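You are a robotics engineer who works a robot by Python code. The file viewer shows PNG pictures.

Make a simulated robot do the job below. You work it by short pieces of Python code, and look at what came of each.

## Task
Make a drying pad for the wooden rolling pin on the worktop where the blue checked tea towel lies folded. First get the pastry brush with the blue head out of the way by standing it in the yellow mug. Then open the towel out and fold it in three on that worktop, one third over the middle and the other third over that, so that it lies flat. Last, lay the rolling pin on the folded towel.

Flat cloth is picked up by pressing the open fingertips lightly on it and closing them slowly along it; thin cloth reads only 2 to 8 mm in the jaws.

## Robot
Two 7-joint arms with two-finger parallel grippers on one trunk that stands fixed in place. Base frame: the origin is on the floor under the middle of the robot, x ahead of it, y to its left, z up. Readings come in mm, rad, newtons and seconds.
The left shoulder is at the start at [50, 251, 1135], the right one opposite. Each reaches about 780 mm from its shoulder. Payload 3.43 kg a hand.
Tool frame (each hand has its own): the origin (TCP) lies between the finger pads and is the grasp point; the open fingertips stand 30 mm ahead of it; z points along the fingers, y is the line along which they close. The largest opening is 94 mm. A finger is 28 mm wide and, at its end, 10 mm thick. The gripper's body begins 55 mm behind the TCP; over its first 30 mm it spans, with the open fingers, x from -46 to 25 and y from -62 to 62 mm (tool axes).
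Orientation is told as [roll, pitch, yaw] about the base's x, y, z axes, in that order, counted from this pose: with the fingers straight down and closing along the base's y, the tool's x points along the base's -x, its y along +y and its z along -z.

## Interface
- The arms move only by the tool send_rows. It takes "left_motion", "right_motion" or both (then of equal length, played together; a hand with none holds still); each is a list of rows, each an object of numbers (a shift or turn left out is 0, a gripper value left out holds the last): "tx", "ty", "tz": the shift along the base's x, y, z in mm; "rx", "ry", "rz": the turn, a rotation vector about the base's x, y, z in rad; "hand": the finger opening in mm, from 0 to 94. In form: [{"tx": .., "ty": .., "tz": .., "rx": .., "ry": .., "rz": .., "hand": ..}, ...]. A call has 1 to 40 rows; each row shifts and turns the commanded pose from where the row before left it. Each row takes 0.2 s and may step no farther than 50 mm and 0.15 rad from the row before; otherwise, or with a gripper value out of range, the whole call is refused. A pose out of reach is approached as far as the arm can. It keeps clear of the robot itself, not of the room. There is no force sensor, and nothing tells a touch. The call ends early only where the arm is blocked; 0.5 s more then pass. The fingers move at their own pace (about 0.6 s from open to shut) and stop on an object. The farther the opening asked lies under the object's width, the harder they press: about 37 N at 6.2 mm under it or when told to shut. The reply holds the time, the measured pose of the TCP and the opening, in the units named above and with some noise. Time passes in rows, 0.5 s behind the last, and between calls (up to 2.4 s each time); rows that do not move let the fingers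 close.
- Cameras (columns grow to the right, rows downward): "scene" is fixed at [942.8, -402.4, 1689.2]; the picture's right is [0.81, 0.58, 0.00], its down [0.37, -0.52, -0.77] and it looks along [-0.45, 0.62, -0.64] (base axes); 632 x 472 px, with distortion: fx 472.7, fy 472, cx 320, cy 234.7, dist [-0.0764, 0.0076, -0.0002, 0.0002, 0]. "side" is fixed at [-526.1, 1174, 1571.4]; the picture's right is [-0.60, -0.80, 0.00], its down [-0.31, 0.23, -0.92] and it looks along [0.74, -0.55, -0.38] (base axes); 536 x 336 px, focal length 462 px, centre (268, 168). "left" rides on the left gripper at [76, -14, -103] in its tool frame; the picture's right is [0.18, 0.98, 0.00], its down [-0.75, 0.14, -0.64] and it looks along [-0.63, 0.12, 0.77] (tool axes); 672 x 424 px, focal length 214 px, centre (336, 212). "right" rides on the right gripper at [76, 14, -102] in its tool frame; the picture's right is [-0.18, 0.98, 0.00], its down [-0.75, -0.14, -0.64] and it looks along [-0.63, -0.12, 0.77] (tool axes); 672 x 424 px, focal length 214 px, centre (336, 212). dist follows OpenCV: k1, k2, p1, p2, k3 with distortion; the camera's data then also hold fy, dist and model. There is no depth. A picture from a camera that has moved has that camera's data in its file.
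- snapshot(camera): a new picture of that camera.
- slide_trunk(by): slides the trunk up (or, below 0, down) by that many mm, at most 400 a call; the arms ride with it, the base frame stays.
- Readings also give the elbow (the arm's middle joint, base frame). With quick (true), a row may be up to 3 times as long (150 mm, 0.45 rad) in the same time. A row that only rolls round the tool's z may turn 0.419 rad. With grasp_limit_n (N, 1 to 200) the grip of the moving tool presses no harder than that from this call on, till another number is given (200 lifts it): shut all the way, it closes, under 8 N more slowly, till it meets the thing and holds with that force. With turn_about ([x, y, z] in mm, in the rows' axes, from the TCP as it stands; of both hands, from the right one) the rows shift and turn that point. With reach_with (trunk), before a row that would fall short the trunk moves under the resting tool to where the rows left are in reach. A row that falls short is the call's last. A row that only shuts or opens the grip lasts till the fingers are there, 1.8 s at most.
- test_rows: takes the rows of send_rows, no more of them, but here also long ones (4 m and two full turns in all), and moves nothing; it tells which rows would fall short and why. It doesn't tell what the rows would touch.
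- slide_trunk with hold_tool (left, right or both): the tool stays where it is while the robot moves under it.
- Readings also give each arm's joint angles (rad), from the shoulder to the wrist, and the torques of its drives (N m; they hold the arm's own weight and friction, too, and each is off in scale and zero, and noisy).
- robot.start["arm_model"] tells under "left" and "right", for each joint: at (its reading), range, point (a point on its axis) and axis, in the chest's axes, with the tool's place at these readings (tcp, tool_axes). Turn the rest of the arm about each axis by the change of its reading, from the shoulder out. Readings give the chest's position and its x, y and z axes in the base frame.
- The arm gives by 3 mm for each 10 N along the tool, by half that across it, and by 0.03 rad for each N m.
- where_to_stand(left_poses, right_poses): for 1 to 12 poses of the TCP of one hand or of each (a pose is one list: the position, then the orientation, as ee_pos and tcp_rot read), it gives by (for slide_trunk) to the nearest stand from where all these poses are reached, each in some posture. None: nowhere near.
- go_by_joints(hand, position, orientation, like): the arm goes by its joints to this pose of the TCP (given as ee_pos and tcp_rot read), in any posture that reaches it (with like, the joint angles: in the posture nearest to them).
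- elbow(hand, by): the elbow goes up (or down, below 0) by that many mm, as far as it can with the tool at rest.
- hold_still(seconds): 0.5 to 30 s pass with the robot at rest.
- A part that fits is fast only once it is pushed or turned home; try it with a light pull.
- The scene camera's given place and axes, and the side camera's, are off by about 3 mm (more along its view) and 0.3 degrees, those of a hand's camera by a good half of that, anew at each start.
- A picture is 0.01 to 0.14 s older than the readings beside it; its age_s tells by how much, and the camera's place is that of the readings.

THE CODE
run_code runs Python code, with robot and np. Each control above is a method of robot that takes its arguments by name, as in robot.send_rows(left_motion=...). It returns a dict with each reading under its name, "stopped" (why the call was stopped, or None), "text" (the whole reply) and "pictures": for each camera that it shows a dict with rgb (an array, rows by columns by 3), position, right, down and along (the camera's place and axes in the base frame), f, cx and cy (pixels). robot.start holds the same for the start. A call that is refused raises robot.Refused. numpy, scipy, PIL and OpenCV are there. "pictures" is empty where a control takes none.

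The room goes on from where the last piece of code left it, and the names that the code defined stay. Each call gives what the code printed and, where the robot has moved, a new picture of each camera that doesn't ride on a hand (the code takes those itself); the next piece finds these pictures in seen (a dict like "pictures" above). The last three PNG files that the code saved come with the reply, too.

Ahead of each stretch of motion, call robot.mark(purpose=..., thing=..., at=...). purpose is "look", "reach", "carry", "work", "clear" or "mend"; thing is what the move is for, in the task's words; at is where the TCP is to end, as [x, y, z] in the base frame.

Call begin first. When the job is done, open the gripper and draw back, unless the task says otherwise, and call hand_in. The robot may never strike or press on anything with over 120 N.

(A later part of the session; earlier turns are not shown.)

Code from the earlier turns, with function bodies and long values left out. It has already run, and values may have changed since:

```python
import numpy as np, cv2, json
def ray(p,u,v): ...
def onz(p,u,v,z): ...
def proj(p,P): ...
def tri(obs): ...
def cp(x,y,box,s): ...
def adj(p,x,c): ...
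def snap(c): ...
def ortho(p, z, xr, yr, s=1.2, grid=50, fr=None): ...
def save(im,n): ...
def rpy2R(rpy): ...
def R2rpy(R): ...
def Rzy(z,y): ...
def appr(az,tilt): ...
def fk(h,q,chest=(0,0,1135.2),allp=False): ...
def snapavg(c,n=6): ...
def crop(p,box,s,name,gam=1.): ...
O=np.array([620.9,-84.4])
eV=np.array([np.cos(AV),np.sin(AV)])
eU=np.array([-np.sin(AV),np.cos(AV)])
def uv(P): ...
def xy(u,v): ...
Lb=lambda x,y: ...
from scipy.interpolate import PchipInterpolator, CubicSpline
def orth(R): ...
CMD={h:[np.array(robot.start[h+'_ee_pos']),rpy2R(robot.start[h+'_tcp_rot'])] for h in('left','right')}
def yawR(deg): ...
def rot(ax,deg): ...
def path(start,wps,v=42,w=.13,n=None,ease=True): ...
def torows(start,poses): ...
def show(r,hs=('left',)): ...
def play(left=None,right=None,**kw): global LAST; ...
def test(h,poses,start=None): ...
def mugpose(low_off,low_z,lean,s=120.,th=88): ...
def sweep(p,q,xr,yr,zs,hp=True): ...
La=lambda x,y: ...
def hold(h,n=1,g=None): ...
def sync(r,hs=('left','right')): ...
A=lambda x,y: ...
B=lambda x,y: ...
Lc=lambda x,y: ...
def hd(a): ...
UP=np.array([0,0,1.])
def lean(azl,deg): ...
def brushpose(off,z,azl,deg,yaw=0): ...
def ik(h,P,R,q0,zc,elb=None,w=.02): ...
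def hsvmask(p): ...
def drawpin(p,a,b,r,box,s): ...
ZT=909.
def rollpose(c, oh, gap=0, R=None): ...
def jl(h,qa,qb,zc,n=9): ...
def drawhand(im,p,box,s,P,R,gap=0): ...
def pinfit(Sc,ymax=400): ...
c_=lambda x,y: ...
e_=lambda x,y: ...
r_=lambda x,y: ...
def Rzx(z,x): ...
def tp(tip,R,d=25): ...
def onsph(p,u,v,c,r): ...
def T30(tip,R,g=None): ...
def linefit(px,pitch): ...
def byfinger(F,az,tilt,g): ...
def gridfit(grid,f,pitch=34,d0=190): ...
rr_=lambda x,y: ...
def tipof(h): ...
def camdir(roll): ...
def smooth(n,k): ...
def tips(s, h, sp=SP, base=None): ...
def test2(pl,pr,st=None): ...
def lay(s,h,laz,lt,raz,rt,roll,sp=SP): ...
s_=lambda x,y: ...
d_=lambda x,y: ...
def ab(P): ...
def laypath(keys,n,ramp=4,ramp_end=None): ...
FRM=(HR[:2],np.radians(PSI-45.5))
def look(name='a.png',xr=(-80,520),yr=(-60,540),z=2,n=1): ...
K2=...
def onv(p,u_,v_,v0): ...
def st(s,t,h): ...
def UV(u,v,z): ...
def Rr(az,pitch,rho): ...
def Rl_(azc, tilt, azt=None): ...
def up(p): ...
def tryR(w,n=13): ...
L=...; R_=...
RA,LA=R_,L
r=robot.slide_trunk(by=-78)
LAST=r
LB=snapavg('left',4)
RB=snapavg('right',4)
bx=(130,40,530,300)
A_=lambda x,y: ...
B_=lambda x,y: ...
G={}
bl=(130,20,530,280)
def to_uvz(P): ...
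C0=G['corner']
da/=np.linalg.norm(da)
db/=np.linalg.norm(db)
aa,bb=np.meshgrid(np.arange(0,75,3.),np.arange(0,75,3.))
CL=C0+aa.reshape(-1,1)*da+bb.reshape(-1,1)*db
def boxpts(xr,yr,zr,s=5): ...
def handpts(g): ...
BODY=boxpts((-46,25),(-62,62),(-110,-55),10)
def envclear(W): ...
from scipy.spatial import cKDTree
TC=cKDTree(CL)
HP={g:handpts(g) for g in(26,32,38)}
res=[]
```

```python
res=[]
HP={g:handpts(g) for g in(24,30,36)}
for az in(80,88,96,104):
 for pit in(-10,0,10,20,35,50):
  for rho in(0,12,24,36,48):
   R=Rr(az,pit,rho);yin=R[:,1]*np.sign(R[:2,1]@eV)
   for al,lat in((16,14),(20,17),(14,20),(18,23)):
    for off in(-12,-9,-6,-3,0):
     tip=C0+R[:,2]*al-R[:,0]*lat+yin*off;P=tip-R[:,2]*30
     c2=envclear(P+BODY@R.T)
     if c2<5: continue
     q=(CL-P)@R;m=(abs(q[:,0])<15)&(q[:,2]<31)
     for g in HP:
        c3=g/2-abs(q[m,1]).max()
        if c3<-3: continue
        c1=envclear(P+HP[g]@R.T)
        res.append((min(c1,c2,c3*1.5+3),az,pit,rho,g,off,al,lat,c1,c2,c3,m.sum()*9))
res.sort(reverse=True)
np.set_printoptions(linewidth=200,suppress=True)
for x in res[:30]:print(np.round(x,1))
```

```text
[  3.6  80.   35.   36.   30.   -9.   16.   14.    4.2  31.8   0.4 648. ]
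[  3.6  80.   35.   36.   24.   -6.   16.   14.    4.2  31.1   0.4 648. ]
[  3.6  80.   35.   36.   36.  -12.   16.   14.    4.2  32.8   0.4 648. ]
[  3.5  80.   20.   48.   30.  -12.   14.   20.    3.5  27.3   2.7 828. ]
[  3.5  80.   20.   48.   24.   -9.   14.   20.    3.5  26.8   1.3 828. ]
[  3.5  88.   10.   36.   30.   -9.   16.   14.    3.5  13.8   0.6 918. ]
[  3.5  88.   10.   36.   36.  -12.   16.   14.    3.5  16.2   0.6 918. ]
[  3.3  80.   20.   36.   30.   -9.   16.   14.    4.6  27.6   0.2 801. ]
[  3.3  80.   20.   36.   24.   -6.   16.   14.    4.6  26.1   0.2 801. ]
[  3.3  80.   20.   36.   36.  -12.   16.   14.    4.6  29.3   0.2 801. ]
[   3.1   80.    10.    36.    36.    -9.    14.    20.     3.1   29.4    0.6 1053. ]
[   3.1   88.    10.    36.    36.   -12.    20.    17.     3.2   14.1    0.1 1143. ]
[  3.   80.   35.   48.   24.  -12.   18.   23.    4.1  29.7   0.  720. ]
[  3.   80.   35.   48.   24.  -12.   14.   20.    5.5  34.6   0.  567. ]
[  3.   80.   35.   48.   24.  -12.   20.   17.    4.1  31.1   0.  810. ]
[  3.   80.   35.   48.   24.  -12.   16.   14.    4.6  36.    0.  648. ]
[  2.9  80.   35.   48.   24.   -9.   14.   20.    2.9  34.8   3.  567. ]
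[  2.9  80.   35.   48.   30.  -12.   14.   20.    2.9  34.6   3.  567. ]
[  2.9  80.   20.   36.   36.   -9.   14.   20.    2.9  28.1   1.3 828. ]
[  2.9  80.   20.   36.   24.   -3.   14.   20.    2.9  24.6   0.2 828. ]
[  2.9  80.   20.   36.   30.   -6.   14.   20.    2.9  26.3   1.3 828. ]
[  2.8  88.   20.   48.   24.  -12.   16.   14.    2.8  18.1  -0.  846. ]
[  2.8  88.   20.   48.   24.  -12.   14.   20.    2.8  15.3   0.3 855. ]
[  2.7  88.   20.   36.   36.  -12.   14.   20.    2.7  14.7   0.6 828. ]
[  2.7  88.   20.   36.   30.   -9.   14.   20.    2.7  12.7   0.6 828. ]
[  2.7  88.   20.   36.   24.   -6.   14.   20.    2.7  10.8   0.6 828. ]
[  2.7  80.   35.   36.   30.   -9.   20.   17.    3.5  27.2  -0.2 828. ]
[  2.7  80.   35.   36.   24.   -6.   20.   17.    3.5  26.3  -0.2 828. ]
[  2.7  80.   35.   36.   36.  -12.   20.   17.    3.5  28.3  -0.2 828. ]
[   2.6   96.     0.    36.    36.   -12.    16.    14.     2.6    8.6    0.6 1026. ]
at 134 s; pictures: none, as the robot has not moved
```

```python
res=[]
HP={g:handpts(g) for g in(30,38)}
for az in(80,88,96):
 for pit in(0,10,20,35,50):
  for rho in(12,24,36,48,60):
   R=Rr(az,pit,rho);yin=R[:,1]*np.sign(R[:2,1]@eV)
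   for al,lat in((15,6),(15,10)):
    for off in(-15,-12,-9,-6,-3):
     tip=C0+R[:,2]*al-R[:,0]*lat+yin*off;P=tip-R[:,2]*30
     c2=envclear(P+BODY@R.T)
     if c2<8: continue
     q=(CL-P)@R;m=(abs(q[:,0])<15)&(q[:,2]<31)
     for g in HP:
        c3=g/2-abs(q[m,1]).max()
        if c3<0: continue
        c1=envclear(P+HP[g]@R.T)
        res.append((min(c1,c2,c3*1.5+3),az,pit,rho,g,off,al,lat,c1,c2,c3,m.sum()*9))
res.sort(reverse=True)
for L_ in(6,10):
  for x in [x for x in res if x[7]==L_][:14]:print(np.round(x,1))
```

```text
[ 11.3  96.   50.   60.   38.   -3.   15.    6.   11.3  11.8  10.1 441. ]
[ 10.7  96.   50.   60.   38.   -6.   15.    6.   10.7  14.3  13.  441. ]
[ 10.6  96.   50.   60.   30.   -3.   15.    6.   10.6  11.8   6.1 441. ]
[ 10.5  96.   50.   60.   30.   -6.   15.    6.   10.5  14.3   9.  441. ]
[ 10.5  96.   50.   60.   38.  -12.   15.    6.   10.5  19.1   7.  441. ]
[ 10.5  96.   50.   60.   38.   -9.   15.    6.   10.5  16.7  10.  441. ]
[ 10.5  96.   50.   60.   30.   -9.   15.    6.   10.5  16.7   6.  441. ]
[ 10.1  88.   50.   60.   38.   -6.   15.    6.   10.1  24.   13.  423. ]
[ 10.1  88.   50.   60.   30.   -6.   15.    6.   10.1  24.    9.  423. ]
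[ 10.1  88.   50.   60.   38.   -3.   15.    6.   10.1  21.5  11.6 423. ]
[ 10.1  88.   50.   60.   30.   -3.   15.    6.   10.1  21.5   7.6 423. ]
[ 10.1  88.   50.   60.   38.   -9.   15.    6.   10.1  26.5  10.  423. ]
[ 10.1  88.   50.   60.   30.   -9.   15.    6.   10.1  26.5   6.  423. ]
[ 10.   88.   50.   60.   38.  -12.   15.    6.   10.   28.9   7.  423. ]
[  7.6  96.   50.   60.   38.   -3.   15.   10.    7.6  10.1   9.  513. ]
[  6.8  96.   50.   60.   38.   -6.   15.   10.    6.8  12.5  12.  513. ]
[  6.6  96.   50.   60.   38.  -15.   15.   10.    6.6  19.7   4.  513. ]
[  6.6  96.   50.   60.   30.   -3.   15.   10.    6.6  10.1   5.  513. ]
[  6.6  96.   50.   60.   30.   -6.   15.   10.    6.6  12.5   8.  513. ]
[  6.6  96.   50.   60.   38.  -12.   15.   10.    6.6  17.3   7.  513. ]
[  6.6  96.   50.   60.   30.  -12.   15.   10.    6.6  17.3   3.  513. ]
[  6.6  96.   50.   60.   38.   -9.   15.   10.    6.6  14.9  10.  513. ]
[  6.6  96.   50.   60.   30.   -9.   15.   10.    6.6  14.9   6.  513. ]
[  6.1  88.   50.   60.   38.   -6.   15.   10.    6.1  22.7  13.  477. ]
[  6.1  88.   50.   60.   30.   -6.   15.   10.    6.1  22.7   9.  477. ]
[  6.1  88.   50.   60.   38.   -3.   15.   10.    6.1  20.2  10.8 477. ]
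[  6.1  88.   50.   60.   38.  -15.   15.   10.    6.1  30.2   4.  477. ]
[  6.1  88.   50.   60.   30.   -3.   15.   10.    6.1  20.2   6.8 477. ]
at 134 s; pictures: none, as the robot has not moved
```

```python
res=[]
HP={g:handpts(g) for g in(34,)}
for az in(84,92,100):
 for pit in(20,28,35):
  for rho in(30,40,50,60,70):
   R=Rr(az,pit,rho);yin=R[:,1]*np.sign(R[:2,1]@eV)
   for al,lat in((15,5),(15,8),(20,5)):
    for off in(-15,-12,-9,-6):
     tip=C0+R[:,2]*al-R[:,0]*lat+yin*off;P=tip-R[:,2]*30
     c2=envclear(P+BODY@R.T)
     if c2<6: continue
     q=(CL-P)@R;m=(abs(q[:,0])<15)&(q[:,2]<31)
     for g in HP:
        c3=g/2-abs(q[m,1]).max()
        if c3<0: continue
        c1=envclear(P+HP[g]@R.T)
        res.append((min(c1,c2,c3*1.5+3),az,pit,rho,g,off,al,lat,c1,c2,c3,m.sum()*9,*uv(tip),tip[2]))
res.sort(reverse=True)
for L_ in((15,5),(15,8),(20,5)):
  for x in [x for x in res if x[6:8]==L_][:9]:print(np.round(x,1))
```

```text
[ 12.2  84.   35.   70.   34.   -9.   15.    5.   12.2  42.    6.8 540.  452.9 -13.1 827.6]
[ 11.8  92.   35.   70.   34.   -9.   15.    5.   11.8  31.6   5.9 549.  453.7 -13.6 827.6]
[ 10.5  92.   35.   70.   34.  -12.   15.    5.   11.8  33.3   5.  549.  453.2 -15.4 829.9]
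[ 10.5  84.   28.   70.   34.  -12.   15.    5.   11.9  39.7   5.  603.  454.2 -13.2 829.2]
[ 10.5  84.   35.   70.   34.  -12.   15.    5.   12.2  42.    5.  540.  452.7 -15.  829.9]
[ 10.5 100.   35.   70.   34.  -12.   15.    5.   10.7  23.4   5.  585.  453.7 -15.9 829.9]
[  9.9  92.   35.   60.   34.  -12.   15.    5.    9.9  32.8   5.  504.  454.8 -17.1 829.9]
[  9.9  92.   35.   60.   34.   -9.   15.    5.    9.9  32.5   8.  504.  454.9 -14.9 827.7]
[  9.8  92.   35.   60.   34.   -6.   15.    5.    9.8  30.8   7.3 504.  455.  -12.8 825.6]
[  9.3  84.   35.   70.   34.  -12.   15.    8.    9.3  40.4   5.  603.  450.1 -13.7 830.8]
[  9.3  84.   35.   70.   34.   -9.   15.    8.    9.3  40.5   5.5 603.  450.4 -11.8 828.5]
[  8.9  92.   35.   70.   34.  -12.   15.    8.    8.9  31.5   4.6 621.  450.9 -13.7 830.8]
[  7.7 100.   35.   70.   34.  -12.   15.    8.    7.7  21.4   3.4 675.  451.6 -13.9 830.8]
[  7.   92.   35.   60.   34.  -12.   15.    8.    7.   31.    5.  567.  452.4 -15.7 831.1]
[  6.9  92.   35.   60.   34.   -9.   15.    8.    6.9  30.7   8.  567.  452.5 -13.6 829. ]
[  6.9  92.   35.   60.   34.   -6.   15.    8.    6.9  29.4   6.3 567.  452.6 -11.5 826.8]
[  6.8  84.   35.   70.   34.   -6.   15.    8.    9.3  38.8   2.5 603.  450.6  -9.9 826.2]
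[  6.7  84.   35.   60.   34.  -12.   15.    8.    6.7  39.1   5.  558.  451.9 -15.4 831.1]
[ 10.5  84.   35.   70.   34.  -12.   20.    5.   12.1  37.7   5.  711.  455.3 -11.9 832.8]
[  9.9  92.   35.   70.   34.  -12.   20.    5.   11.8  29.4   4.6 720.  456.3 -12.7 832.8]
[  9.8  92.   35.   60.   34.  -12.   20.    5.    9.8  28.8   5.  648.  457.8 -14.3 832.7]
[  9.7  92.   35.   60.   34.   -9.   20.    5.    9.7  28.6   7.3 648.  457.9 -12.2 830.6]
[  9.5  84.   35.   60.   34.  -12.   20.    5.    9.5  36.4   5.  639.  457.1 -13.3 832.7]
[  9.5  92.   35.   60.   34.   -6.   20.    5.    9.7  28.    4.3 648.  458.  -10.1 828.5]
[  9.4  84.   35.   60.   34.   -9.   20.    5.    9.4  36.3   7.6 639.  456.9 -11.2 830.6]
[  9.4  84.   35.   60.   34.   -6.   20.    5.    9.4  36.5   4.6 639.  456.7  -9.  828.5]
[  9.4 100.   35.   60.   34.  -12.   20.    5.    9.4  20.7   5.  630.  458.4 -15.4 832.7]
at 134 s; pictures: none, as the robot has not moved
```

```python
Rg=Rr(88,30,64);yin=Rg[:,1]*np.sign(Rg[:2,1]@eV)
tipg=C0+Rg[:,2]*20-Rg[:,0]*6+yin*-9
bis=(da+db)/np.linalg.norm(da+db)
print('tip',uv(tipg),tipg[2],'phi',np.degrees(np.arctan2(Rg[:,2]@db,Rg[:,2]@da)))
wr=[T30(tipg-bis*42-np.r_[eV,0]*4,Rr(89,28,50),36),T30(tipg-bis*20,Rr(88,30,62),36),T30(tipg,Rg,36)]
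ar=path(CMD['right'],wr,v=22,w=.135)
HP={g:handpts(g) for g in(36,52)}
for P,R,g in ar:
    W=P+HP[36]@R.T;print(uv(P+30*R[:,2]),(P+30*R[:,2])[2].round(),'env',envclear(W).round(1),envclear(P+BODY@R.T).round(1),'cloth',TC.query(W)[0].min().round(1))
Rp=Rl_(-34.5,0);cdir=hd(-34.5)
tipp=st(24.6,420.7,-0.5)
al_=path(CMD['left'],[T30(tipp+UP*10,Rp,44),T30(tipp,Rp,44)],n=len(ar))
RK2=[(st(28,42,-35),(86,22,80)),(st(35,22,40),(83,12,105)),(st(80,18,120),(78,6,135)),(st(150,18,172),(72,2,160)),(st(230,18,180),(68,-3,182)),(st(310,18,150),(64,-12,202)),(st(365,18,95),(62,-21,220)),(st(412,18,25),(60,-28,238))]
test2(al_,ar)
print(robot.test_rows(right_motion=torows(CMD['right'],ar+[T30(t_,Rr(*o)) for t_,o in RK2]))['text'])
```

```text
tip [457.2  -9.5] 829.9832495882204 phi -7.397639035668997
[432.7 -63.8] 788.0 env 41.6 74.0 cloth 45.3
[443.5 -52.2] 788.0 env 30.9 63.0 cloth 33.8
[452.2 -41.8] 788.0 env 26.1 57.3 cloth 25.0
[458.5 -33.2] 788.0 env 27.8 57.1 cloth 22.4
[462.3 -26.5] 788.0 env 31.8 58.9 cloth 19.9
[464.  -21.9] 789.0 env 32.6 52.4 cloth 14.0
[463.7 -18.3] 793.0 env 28.9 47.4 cloth 7.6
[461.  -13.3] 809.0 env 22.3 41.7 cloth 2.7
[458.3 -10.5] 823.0 env 13.2 35.4 cloth 1.9
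[457.2  -9.5] 830.0 env 9.4 30.5 cloth 2.4
10 16.34 0.123 right hand would fall short: row 5, 6, 7 (row 5: the arm would meet the robot's body; short by 7.0 mm and 0.122 rad; the last pose is in reach with the trunk moved by -50.0 mm; with reach_with the robot looks for a place from which the rows are in reach)
right hand would fall short: row 5, 6, 7, 8, 9, 10 (row 5: the arm would meet the robot's body; short by 10.0 mm and 0.157 rad; another posture of the arm reaches the last pose; with reach_with the robot looks for a place from which the rows are in reach)
at 134 s; pictures: scene, side
```

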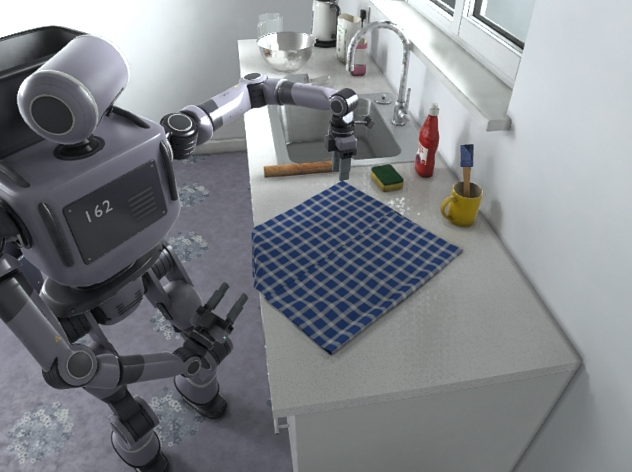

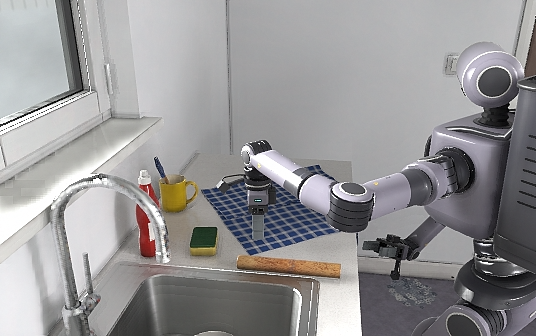

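```python
HP={36:handpts(36)}
for az,pit,rho,al,lat,off in [(84,20,64,20,5,-11),(80,22,66,20,5,-10),(78,25,66,20,5,-10),(76,28,66,20,5,-10),(84,24,66,20,5,-10)]:
    Rg=Rr(az,pit,rho);yin=Rg[:,1]*np.sign(Rg[:2,1]@eV)
    tipg=C0+Rg[:,2]*al-Rg[:,0]*lat+yin*off
    ins=Rg[:,2]*.75-Rg[:,0]*.45;ins/=np.linalg.norm(ins)
    wr=[T30(tipg-ins*42+yin*9,Rr(az+1,pit-3,rho-12),36),T30(tipg-ins*20+yin*6,Rr(az,pit-1,rho-2),36),T30(tipg,Rg,36)]
    ar=path(CMD['right'],wr,v=22,w=.135)
    o=[]
    for P,R,g in ar[-6:]:
        W=P+HP[36]@R.T;o.append((int(envclear(W)),round(float(TC.query(W)[0].min()),1)))
    q=(CL-ar[-1][0])@Rg;m=(abs(q[:,0])<15)&(q[:,2]<31)
    print(az,pit,rho,o,q[m,1].min().round(1),q[m,1].max().round(1),'phi',round(np.degrees(np.arctan2(Rg[:,2]@db,Rg[:,2]@da))))
    RK2=[(st(28,42,-35),(az,pit-7,82)),(st(35,22,40),(az-2,9,107)),(st(80,18,120),(az-5,4,135)),(st(150,18,172),(70,0,160)),(st(230,18,180),(66,-4,182)),(st(310,18,150),(62,-12,202)),(st(365,18,95),(60,-21,220)),(st(412,18,25),(58,-28,238))]
    print('   ',len(ar),robot.test_rows(right_motion=torows(CMD['right'],ar+[T30(t_,Rr(*o)) for t_,o in RK2]))['text'][:170])
```

```text
84 20 64 [(30, 30.3), (28, 24.0), (27, 18.0), (20, 11.0), (12, 2.4), (9, 0.7)] -11.0 21.9 phi -15
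    10 right hand would fall short: row 12 (row 12: the arm would meet the robot's body; short by 28.0 mm and 0.157 rad; another posture of the arm reaches the last pose; with r
80 22 66 [(31, 30.6), (29, 24.7), (29, 19.1), (21, 10.9), (13, 2.2), (10, 1.5)] -10.0 20.9 phi -9
    10 right hand would fall short: row 12, 13, 14, 15 (row 12: the arm would meet the robot's body; short by 39.0 mm and 0.209 rad; another posture of the arm reaches the last 
78 25 66 [(30, 29.6), (29, 24.2), (29, 19.1), (21, 11.7), (13, 3.5), (10, 0.8)] -10.0 17.8 phi -4
    10 right hand would fall short: row 12, 13, 14, 15, 16, 17, 18 (row 12: the arm would meet the robot's body; short by 38.0 mm and 0.209 rad; another posture of the arm reach
76 28 66 [(30, 28.7), (29, 23.7), (29, 19.1), (21, 12.5), (13, 4.9), (10, 2.3)] -10.0 14.8 phi 0
    10 right hand would fall short: row 12, 13, 14, 15, 16, 17, 18 (row 12: the arm would meet the robot's body; short by 37.0 mm and 0.209 rad; another posture of the arm reach
84 24 66 [(30, 30.3), (29, 24.5), (29, 19.3), (21, 11.4), (13, 3.0), (10, 1.3)] -10.0 20.2 phi -10
    10 right hand would fall short: row 12, 13 (row 12: the arm would meet the robot's body; short by 28.0 mm and 0.14 rad; another posture of the arm reaches the last pose; wit
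at 134 s; pictures: scene, side
```

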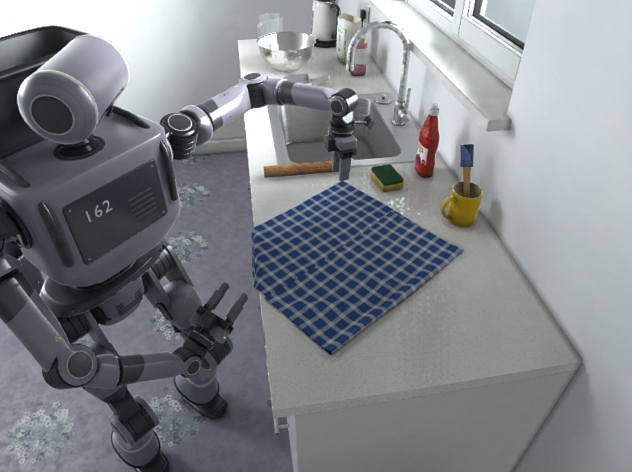

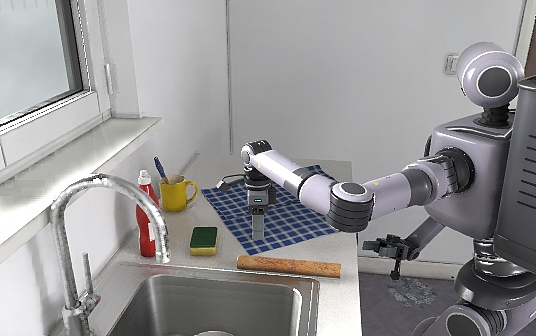

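```python
az,pit,rho,al,lat,off=81,25,66,20,5,-13
HP={42:handpts(42)}
Rg=Rr(az,pit,rho);yin=Rg[:,1]*np.sign(Rg[:2,1]@eV)
tipg=C0+Rg[:,2]*al-Rg[:,0]*lat+yin*off
ins=Rg[:,2]*.75-Rg[:,0]*.45;ins/=np.linalg.norm(ins)
wr=[T30(tipg-ins*42+yin*9,Rr(az+2,pit-3,rho-12),42),T30(tipg-ins*20+yin*6,Rr(az,pit-1,rho-2),42),T30(tipg,Rg,42)]
ar=path(CMD['right'],wr,v=22,w=.135)
for P,R,g in ar[-5:]:
    W=P+HP[42]@R.T;print(ab(P+30*R[:,2]),'env',envclear(W).round(1),envclear(P+BODY@R.T).round(1),'cloth',TC.query(W)[0].min().round(1))
for RK2 in [[(st(42,52,-35),(85,18,82)),(st(62,35,40),(88,9,107)),(st(105,20,120),(84,4,135)),(st(160,18,168),(76,0,160)),(st(230,18,180),(68,-4,182)),(st(310,18,150),(62,-12,202)),(st(365,18,95),(60,-21,220)),(st(412,18,25),(58,-28,238))],
  [(st(42,52,-35),(88,18,82)),(st(55,30,40),(94,9,107)),(st(100,20,120),(88,4,135)),(st(160,18,168),(78,0,160)),(st(230,18,180),(70,-4,182)),(st(310,18,150),(66,-12,202)),(st(365,18,95),(64,-21,220)),(st(425,18,25),(62,-28,240))]]:
    fr=path(ar[-1],[T30(t_,Rr(*o)) for t_,o in RK2],n=29)
    print('   ',len(ar),robot.test_rows(right_motion=torows(CMD['right'],ar+fr))['text'][:170])
```

```text
[  39.8   50.5 -110.5] env 29.0 71.9 cloth 24.4
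[  39.8   57.6 -105.9] env 28.9 70.5 cloth 19.2
[ 46.9  68.6 -94.4] env 21.5 58.0 cloth 14.1
[ 51.7  77.5 -82.9] env 13.8 44.0 cloth 7.3
[ 53.8  81.4 -77.2] env 10.6 37.5 cloth 4.0
    10 every row is in reach
    10 every row is in reach
at 134 s; pictures: scene, side
```

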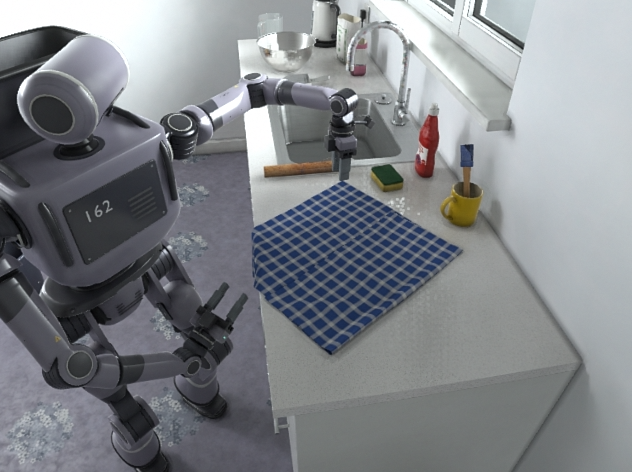

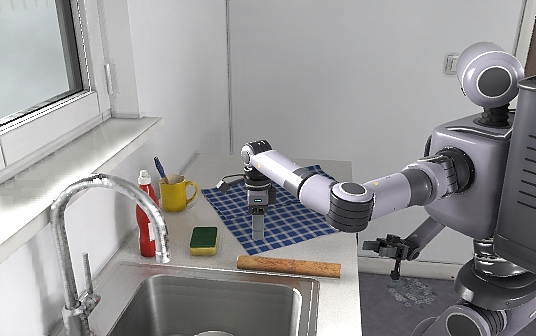

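```python
al_=path(CMD['left'],[T30(tipp+UP*10,Rp,44),T30(tipp,Rp,44)],n=len(ar))
al_=[p[:2]+(None,) if i<2 else p for i,p in enumerate(al_)]
al_=[p[:2]+(45,) for p in al_]
r=test2(al_,ar)
tau0=np.array(LAST['left_joint torques'])
if 'every row' in r['text']:
    robot.mark(purpose='reach',thing='blue checked tea towel, the two corners of the near hem',at=[float(x) for x in al_[-1][0].round()])
    r=play(left=al_,right=ar)
    LC=snapavg('left',4);RC=snapavg('right',4)
    crop(LC,(230,90,460,250),6,'a.png',.7);crop(RC,(200,70,470,270),5,'b.png',.6)
    print(ab(np.array(r['left_ee_pos'])+30*rpy2R(r['left_tcp_rot'])[:,2]))
```

```text
10 16.856 0.124 every row is in reach
t 135.9 stopped None
left [337.2, 574.2, 941.6] err [-0.8  1.2  3.1] [0.009 0.    0.004] gap 44.8 q [1.087, 1.648, -1.122, 1.628, 1.599, -1.534, -2.182] elbow [48.2, 548.6, 1140.8] tau [3.21, 5.53, 3.84, -0.38, 0.04, 0.16, 0.07]
right [288.9, 209.9, 818.9] err [ 0.1  1.3 -0.2] [ 0.002 -0.004  0.005] gap 42.0 q [0.641, -0.105, -1.826, 0.998, -2.344, -0.953, -2.03] elbow [221.3, -200.7, 892.5] tau [7.51, -5.41, 4.1, 3.66, 0.02, -1.0, -0.04]
chest [-0.8, 0.3, 1130.3]
[ 23.5 422.    2.6]
at 136 s; pictures: scene, side, a.png, b.png
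```

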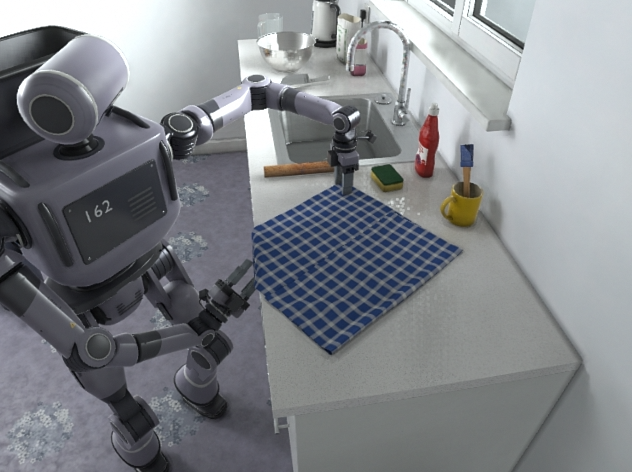

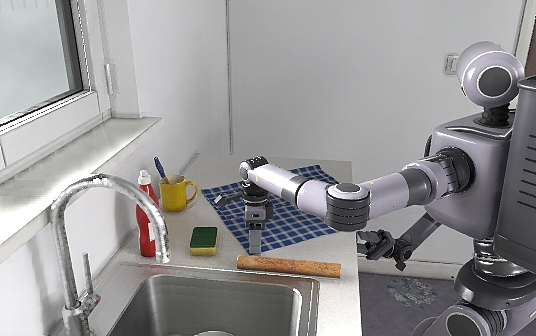

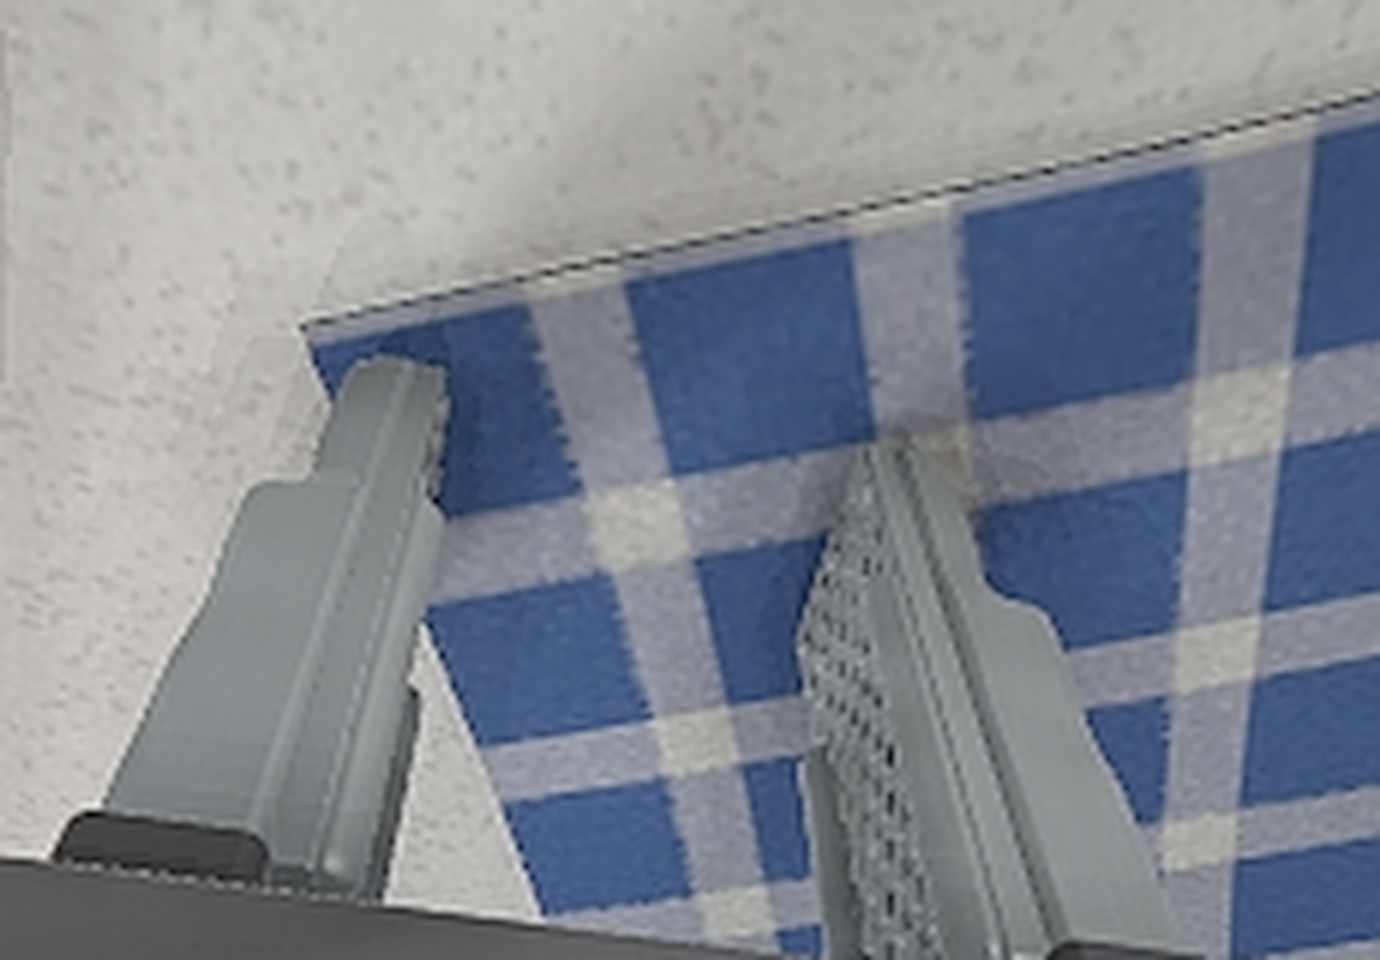

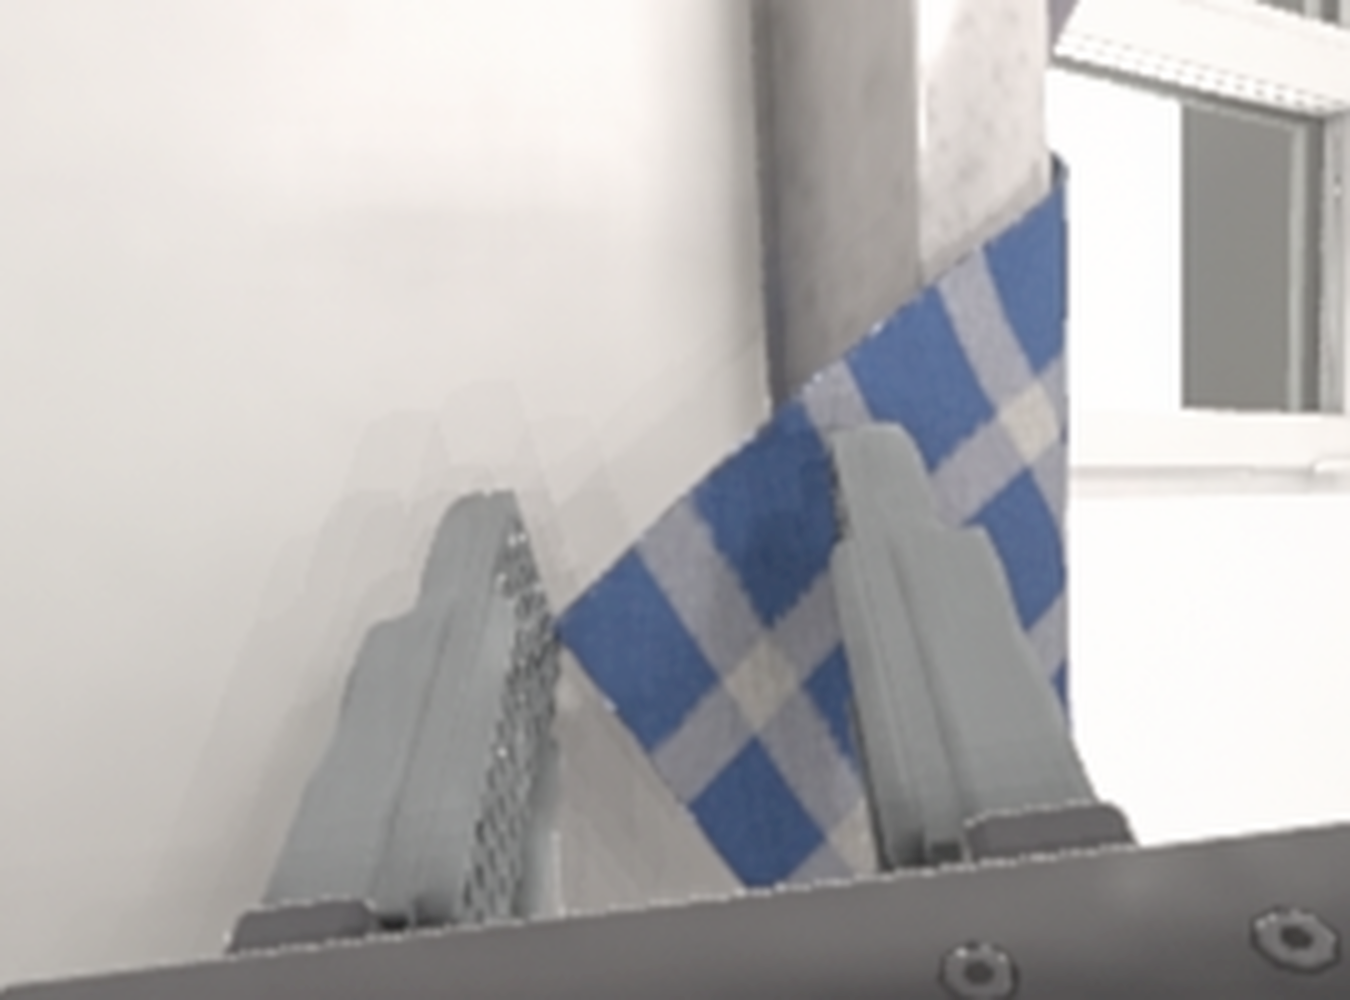

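```python
bc=(200,70,470,270)
P=np.array(LAST['right_ee_pos']);R=rpy2R(LAST['right_tcp_rot'])
for nm,a,b,c in [('corner',(421,99),(562,345),(556,625)),('x11',(453,258),(569,425),(762,680)),('x12',(539,282),(609,424),(1030,418)),('hem1',(489,138),(598,348),(665,522)),('edge1',(384,243),(529,430),(668,778))]:
    X,e=tri([A_(*a),B_(*b),(RC,*cp(*c,bc,5))]);print(nm,X,e,'tool',(R.T@(X-P)).round(1),'was',(R.T@(G[nm]-P)).round(1),((proj(RC,G[nm])-[200,70])*5).round())
```

```text
corner [291.4 221.8 809.2] [0.9, 0.3, 0.9] tool [  5.1 -13.    6.9] was [  4.6 -12.4   8.8] [[568. 617.]]
x11 [303.  218.3 843. ] [1.2, 0.8, 1.2] tool [-18.7  10.7  19.7] was [-19.4  11.5  21.2] [[774. 676.]]
x12 [298.  269.6 913.3] [9.9, 4.6, 11.6] tool [-24.6  54.5  94.8] was [-17.2  36.9  54.6] [[910. 520.]]
hem1 [284.3 232.5 826.8] [1.3, 0.8, 1.0] tool [ 8.1  1.4 23. ] was [ 7.5  2.5 27.4] [[680. 505.]]
edge1 [312.  209.4 827.2] [1.0, 0.8, 1.6] tool [-23.5  -3.7   6.2] was [-23.9  -3.    6.1] [[683. 783.]]
at 136 s; pictures: none, as the robot has not moved
```

```python
PL,RL=CMD['left'];PR,RR=CMD['right']
gs=[39,33,27,21,15,9,4,0,0];sh=np.cumsum([0.5,2.3,2.5,2.5,2.5,2.5,2.4,1.8,1])
pl=[(PL+cdir*s_,RL,g) for g,s_ in zip(gs,sh)]
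pr=[(PR,RR,g) for g in [36,30,24,18,12,6,0,0,0]]
robot.mark(purpose='reach',thing='blue checked tea towel: pinch the two corners of the near hem',at=[float(x) for x in pl[-1][0].round()])
r=play(left=pl,right=pr)
LD=snapavg('left',4);RD=snapavg('right',4);S=snapavg('scene',4)
crop(LD,(230,90,460,250),6,'a.png',.7);crop(RD,(200,70,470,270),4,'b.png',.6)
save(ortho(S,ZT+3,(-40,470),(-40,500),2.2,50,FRM),'c.png')
```

```text
t 138.5 stopped None
left [352.5, 564.4, 941.6] err [-0.3  1.6  3.1] [ 0.012 -0.001  0.007] gap 7.0 q [1.096, 1.592, -1.101, 1.614, 1.569, -1.562, -2.142] elbow [65.4, 546.9, 1133.5] tau [3.88, 4.64, 3.9, 0.77, 0.21, 0.34, 0.14]
right [288.3, 209.6, 819.1] err [-0.5  1.   0. ] [ 0.002 -0.     0.003] gap 2.1 q [0.639, -0.099, -1.824, 1.007, -2.342, -0.948, -2.032] elbow [220.0, -202.5, 892.9] tau [7.85, -5.17, 3.91, 3.76, 0.06, -0.99, 0.0]
chest [-0.9, 0.4, 1130.2]
at 139 s; pictures: scene, side, a.png, b.png, c.png
```

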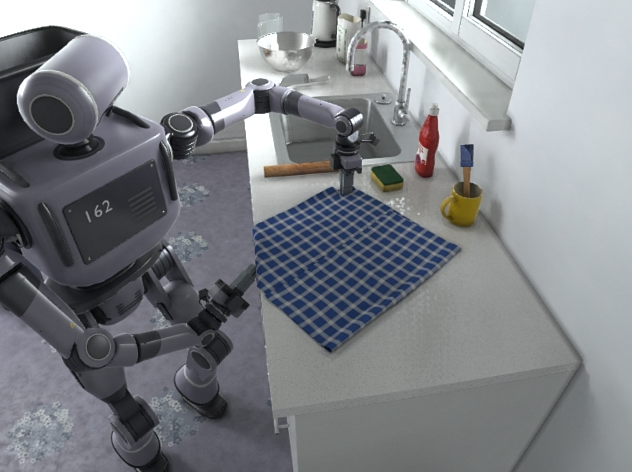

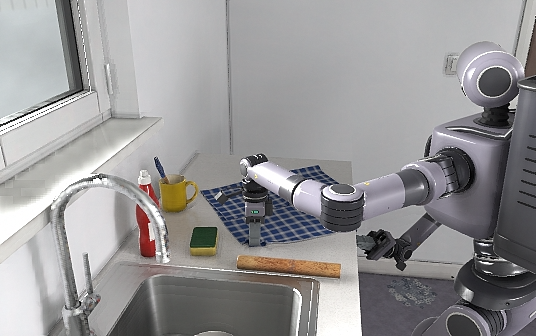

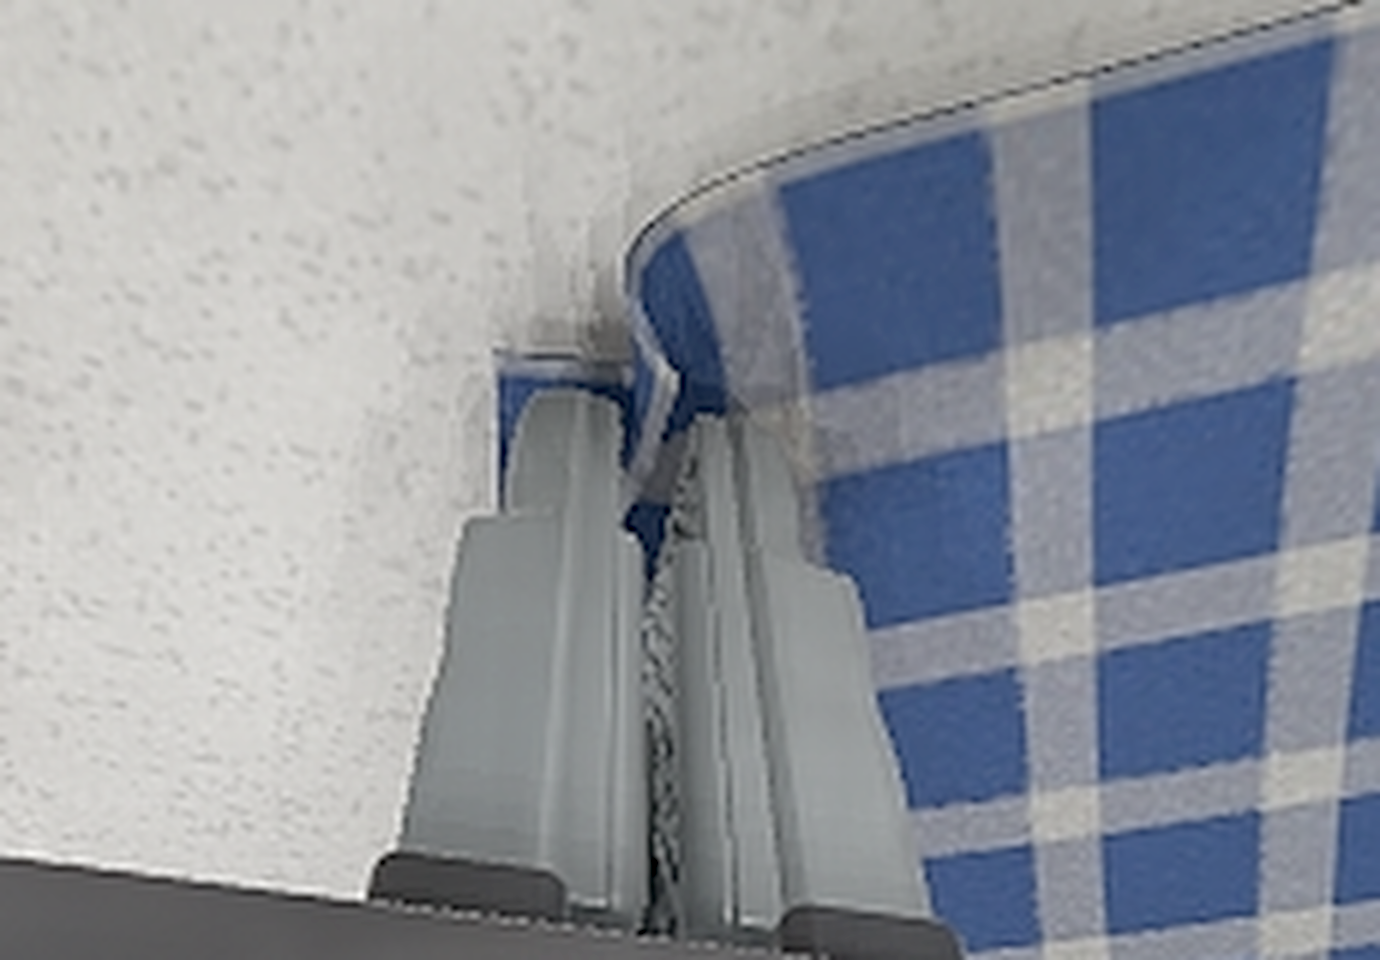

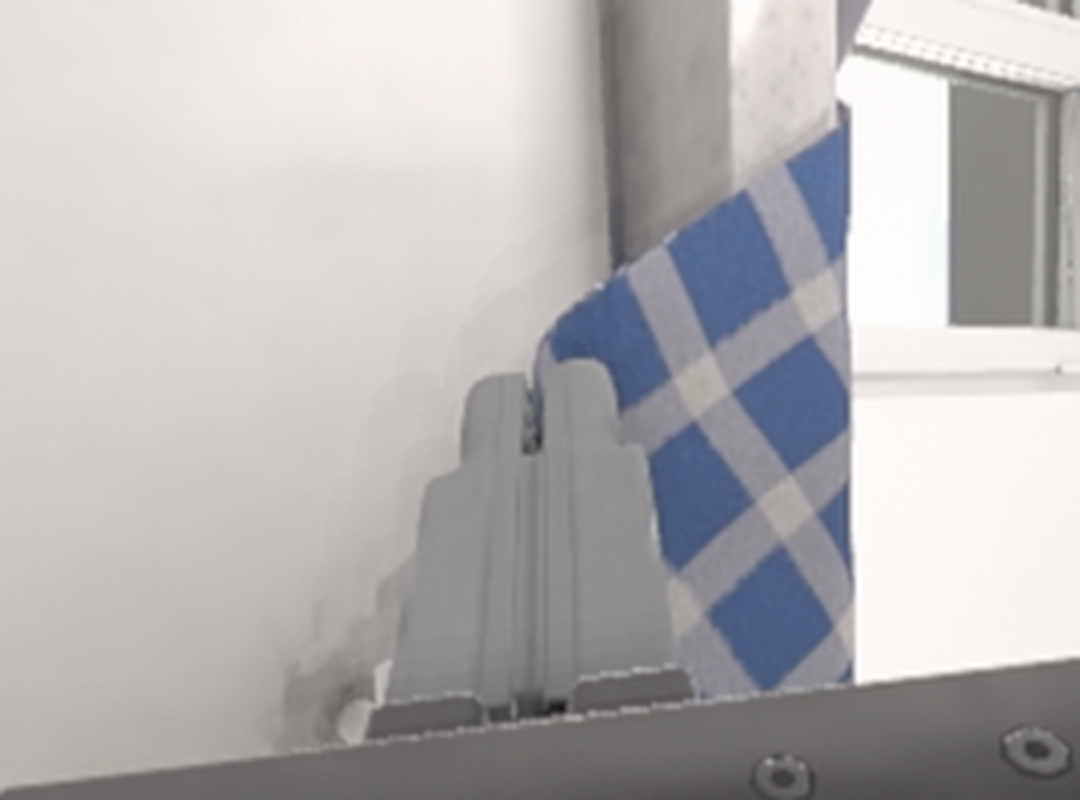

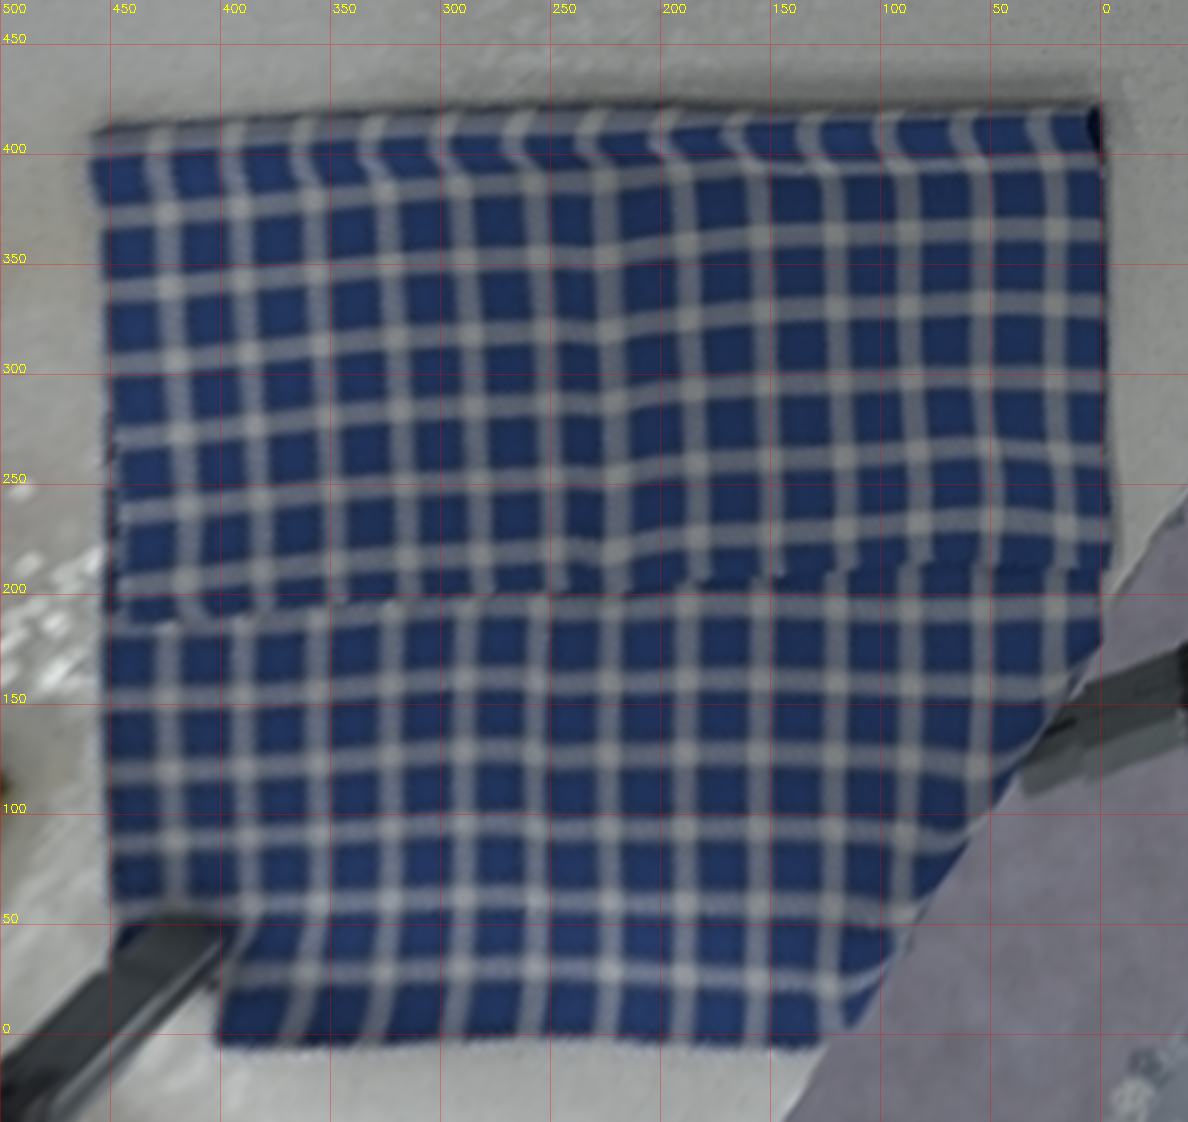

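```python
def sim2d(X0,handpath,dirpath=None,l=17.6,mu2=.8,fl=2.,dtrow=.2,settle=.6,nfix=3,ds=6.,rec=None):
    """X0: node positions (s,h), node 0.. anchored, last node in the hand"""
    X=np.array(X0,float);V=np.zeros_like(X);g=9810.;B=g*l**3;EA=6e8;dt=1.3e-4;N=len(X)
    T=np.arange(len(handpath))*dtrow;hp=np.array(handpath,float);n=int((T[-1]+settle)/dt)
    tt=np.arange(n)*dt;H=np.c_[np.interp(tt,T,hp[:,0]),np.interp(tt,T,hp[:,1])];sg=np.sign(X[1,0]-X[0,0]);out=[]
    for k in range(n):
        d=X[1:]-X[:-1];Ln=np.hypot(d[:,0],d[:,1]);u=d/Ln[:,None]
        dv=((V[1:]-V[:-1])*u).sum(1)
        f=(EA*(Ln/ds-1)+6e3*dv)[:,None]*u
        th=np.arctan2(u[:-1,0]*u[1:,1]-u[:-1,1]*u[1:,0],(u[:-1]*u[1:]).sum(1));M=np.r_[0,B*th/ds,0]
        q=(M[1:]-M[:-1])/Ln;f=f+q[:,None]*np.c_[-u[:,1],u[:,0]]*-1
        F=np.zeros_like(X);F[:-1]+=f;F[1:]-=f
        V+=dt*(F/ds);V[:,1]-=g*dt;V*=1-12*dt
        rev=np.r_[u[:,0],u[-1,0]]*sg<0;floor=np.where(rev,fl,0.)
        pen=(X[:,1]+V[:,1]*dt)<floor
        dvn=np.where(pen,np.maximum(np.minimum((floor-X[:,1])/dt,5.)-V[:,1],0),0);V[:,1]+=dvn
        V[:,0]-=np.sign(V[:,0])*np.minimum(abs(V[:,0]),np.where(rev,mu2,.45)*dvn)
        V[:nfix]=0;V[-1]=(H[k]-X[-1])/dt;X+=V*dt
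        if rec and k%int(dtrow/dt)==0: out.append(X.copy())
    return X,out
def foldpos(X,ds=6.):
    sg=np.sign(X[1,0]-X[0,0]);i=np.argmax(X[:,0]*sg);a,b,c=X[i-1:i+2,0]*sg;o=(a-c)/(2*(a-2*b+c))
    return (i+o)*ds,X[i,0],X[max(i-8,0):i+8,1].max()
# first fold, left side: hem at -8, 648 mm of cloth up to the fingertips; nodes from material 198 on
pl0,pr0=None,None
Kk=np.array([k[:2] for k in K2],float);Tt=np.r_[0,np.cumsum(np.hypot(*np.diff(Kk,axis=0).T)+1)];ff=PchipInterpolator(Tt,Kk)
hp=ff(np.linspace(0,Tt[-1],17));hp=np.vstack([hp[:1]]*4+[hp])
def init(s0,Ltot,tip,ds=6.):
    n=int(round(Ltot/ds));sc=np.linspace(s0,tip[0],2000);Lc=sc-s0+np.hypot(tip[0]-sc,tip[1]);c=sc[np.argmin(abs(Lc-n*ds))]
    m=np.arange(n+1)*ds;k=np.maximum(m-(c-s0),0)/np.hypot(tip[0]-c,tip[1])
    return np.c_[np.minimum(s0+m,c)+k*(tip[0]-c),k*tip[1]]
import time
for l in(14,18):
    t0=time.time();X,o=sim2d(init(190,450,hp[0]),hp,l=l,rec=1);m,s_,hh=foldpos(X);print(l,'fold at material',round(m+198),'s',round(s_),'loop',round(hh,1),round(time.time()-t0,1))
```

```text
14 fold at material 440 s 429 loop 12.2 9.9
18 fold at material 439 s 427 loop 16.0 9.2
at 139 s; pictures: none, as the robot has not moved
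```

```python
def arc(keys,n=20):
    Kk=np.array(keys,float);Tt=np.r_[0,np.cumsum(np.hypot(*np.diff(Kk,axis=0).T))];return PchipInterpolator(Tt,Kk)(np.linspace(0,Tt[-1],n))
def run2(hem,sig,keys,l=15):
    n=44;s_end=hem+sig;X0=np.c_[s_end+6.*np.arange(n,-1,-1),np.zeros(n+1)]
    hp=arc([(s_end,0)]+keys);X,o=sim2d(X0,hp,l=l,fl=4,rec=1,settle=.3);m,s_,hh=foldpos(X)
    print('fold at material',round(sig+6*n-m),'s',round(s_),'loop',round(hh,1),'| over time',[(int(sig+6*n-foldpos(x)[0]),int(x[:,0].min())) for x in o[12::2]]);return o
KL=[(55,45),(100,100),(170,128),(240,115),(295,75),(325,38),(342,16)]
KR=[(40,50),(95,122),(160,168),(230,180),(310,150),(365,95),(395,48),(410,22)]
oL=run2(-12,55,KL);oR=run2(-6,8,KR)
im=np.full((900,1500,3),255,np.uint8)
for j,o in enumerate((oL,oR)):
    for x in o[::2]:
        cv2.polylines(im,[np.c_[(x[:,0]+20)*2.2+100,430+j*450-x[:,1]*2.2].astype(np.int32)],False,(200*j,0,200*(1-j)),1,cv2.LINE_AA)
    for s_ in range(0,451,50): cv2.putText(im,str(s_),(int((s_+20)*2.2+100),447+j*450),0,.45,(0,0,0))
save(im,'a.png')
```

```text
fold at material 206 s 198 loop 13.7 | over time [(180, 173), (194, 187), (204, 195), (204, 195), (206, 198)]
fold at material 218 s 215 loop 14.0 | over time [(192, 191), (214, 212), (217, 215), (217, 215), (217, 215)]
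at 139 s; pictures: a.png
```

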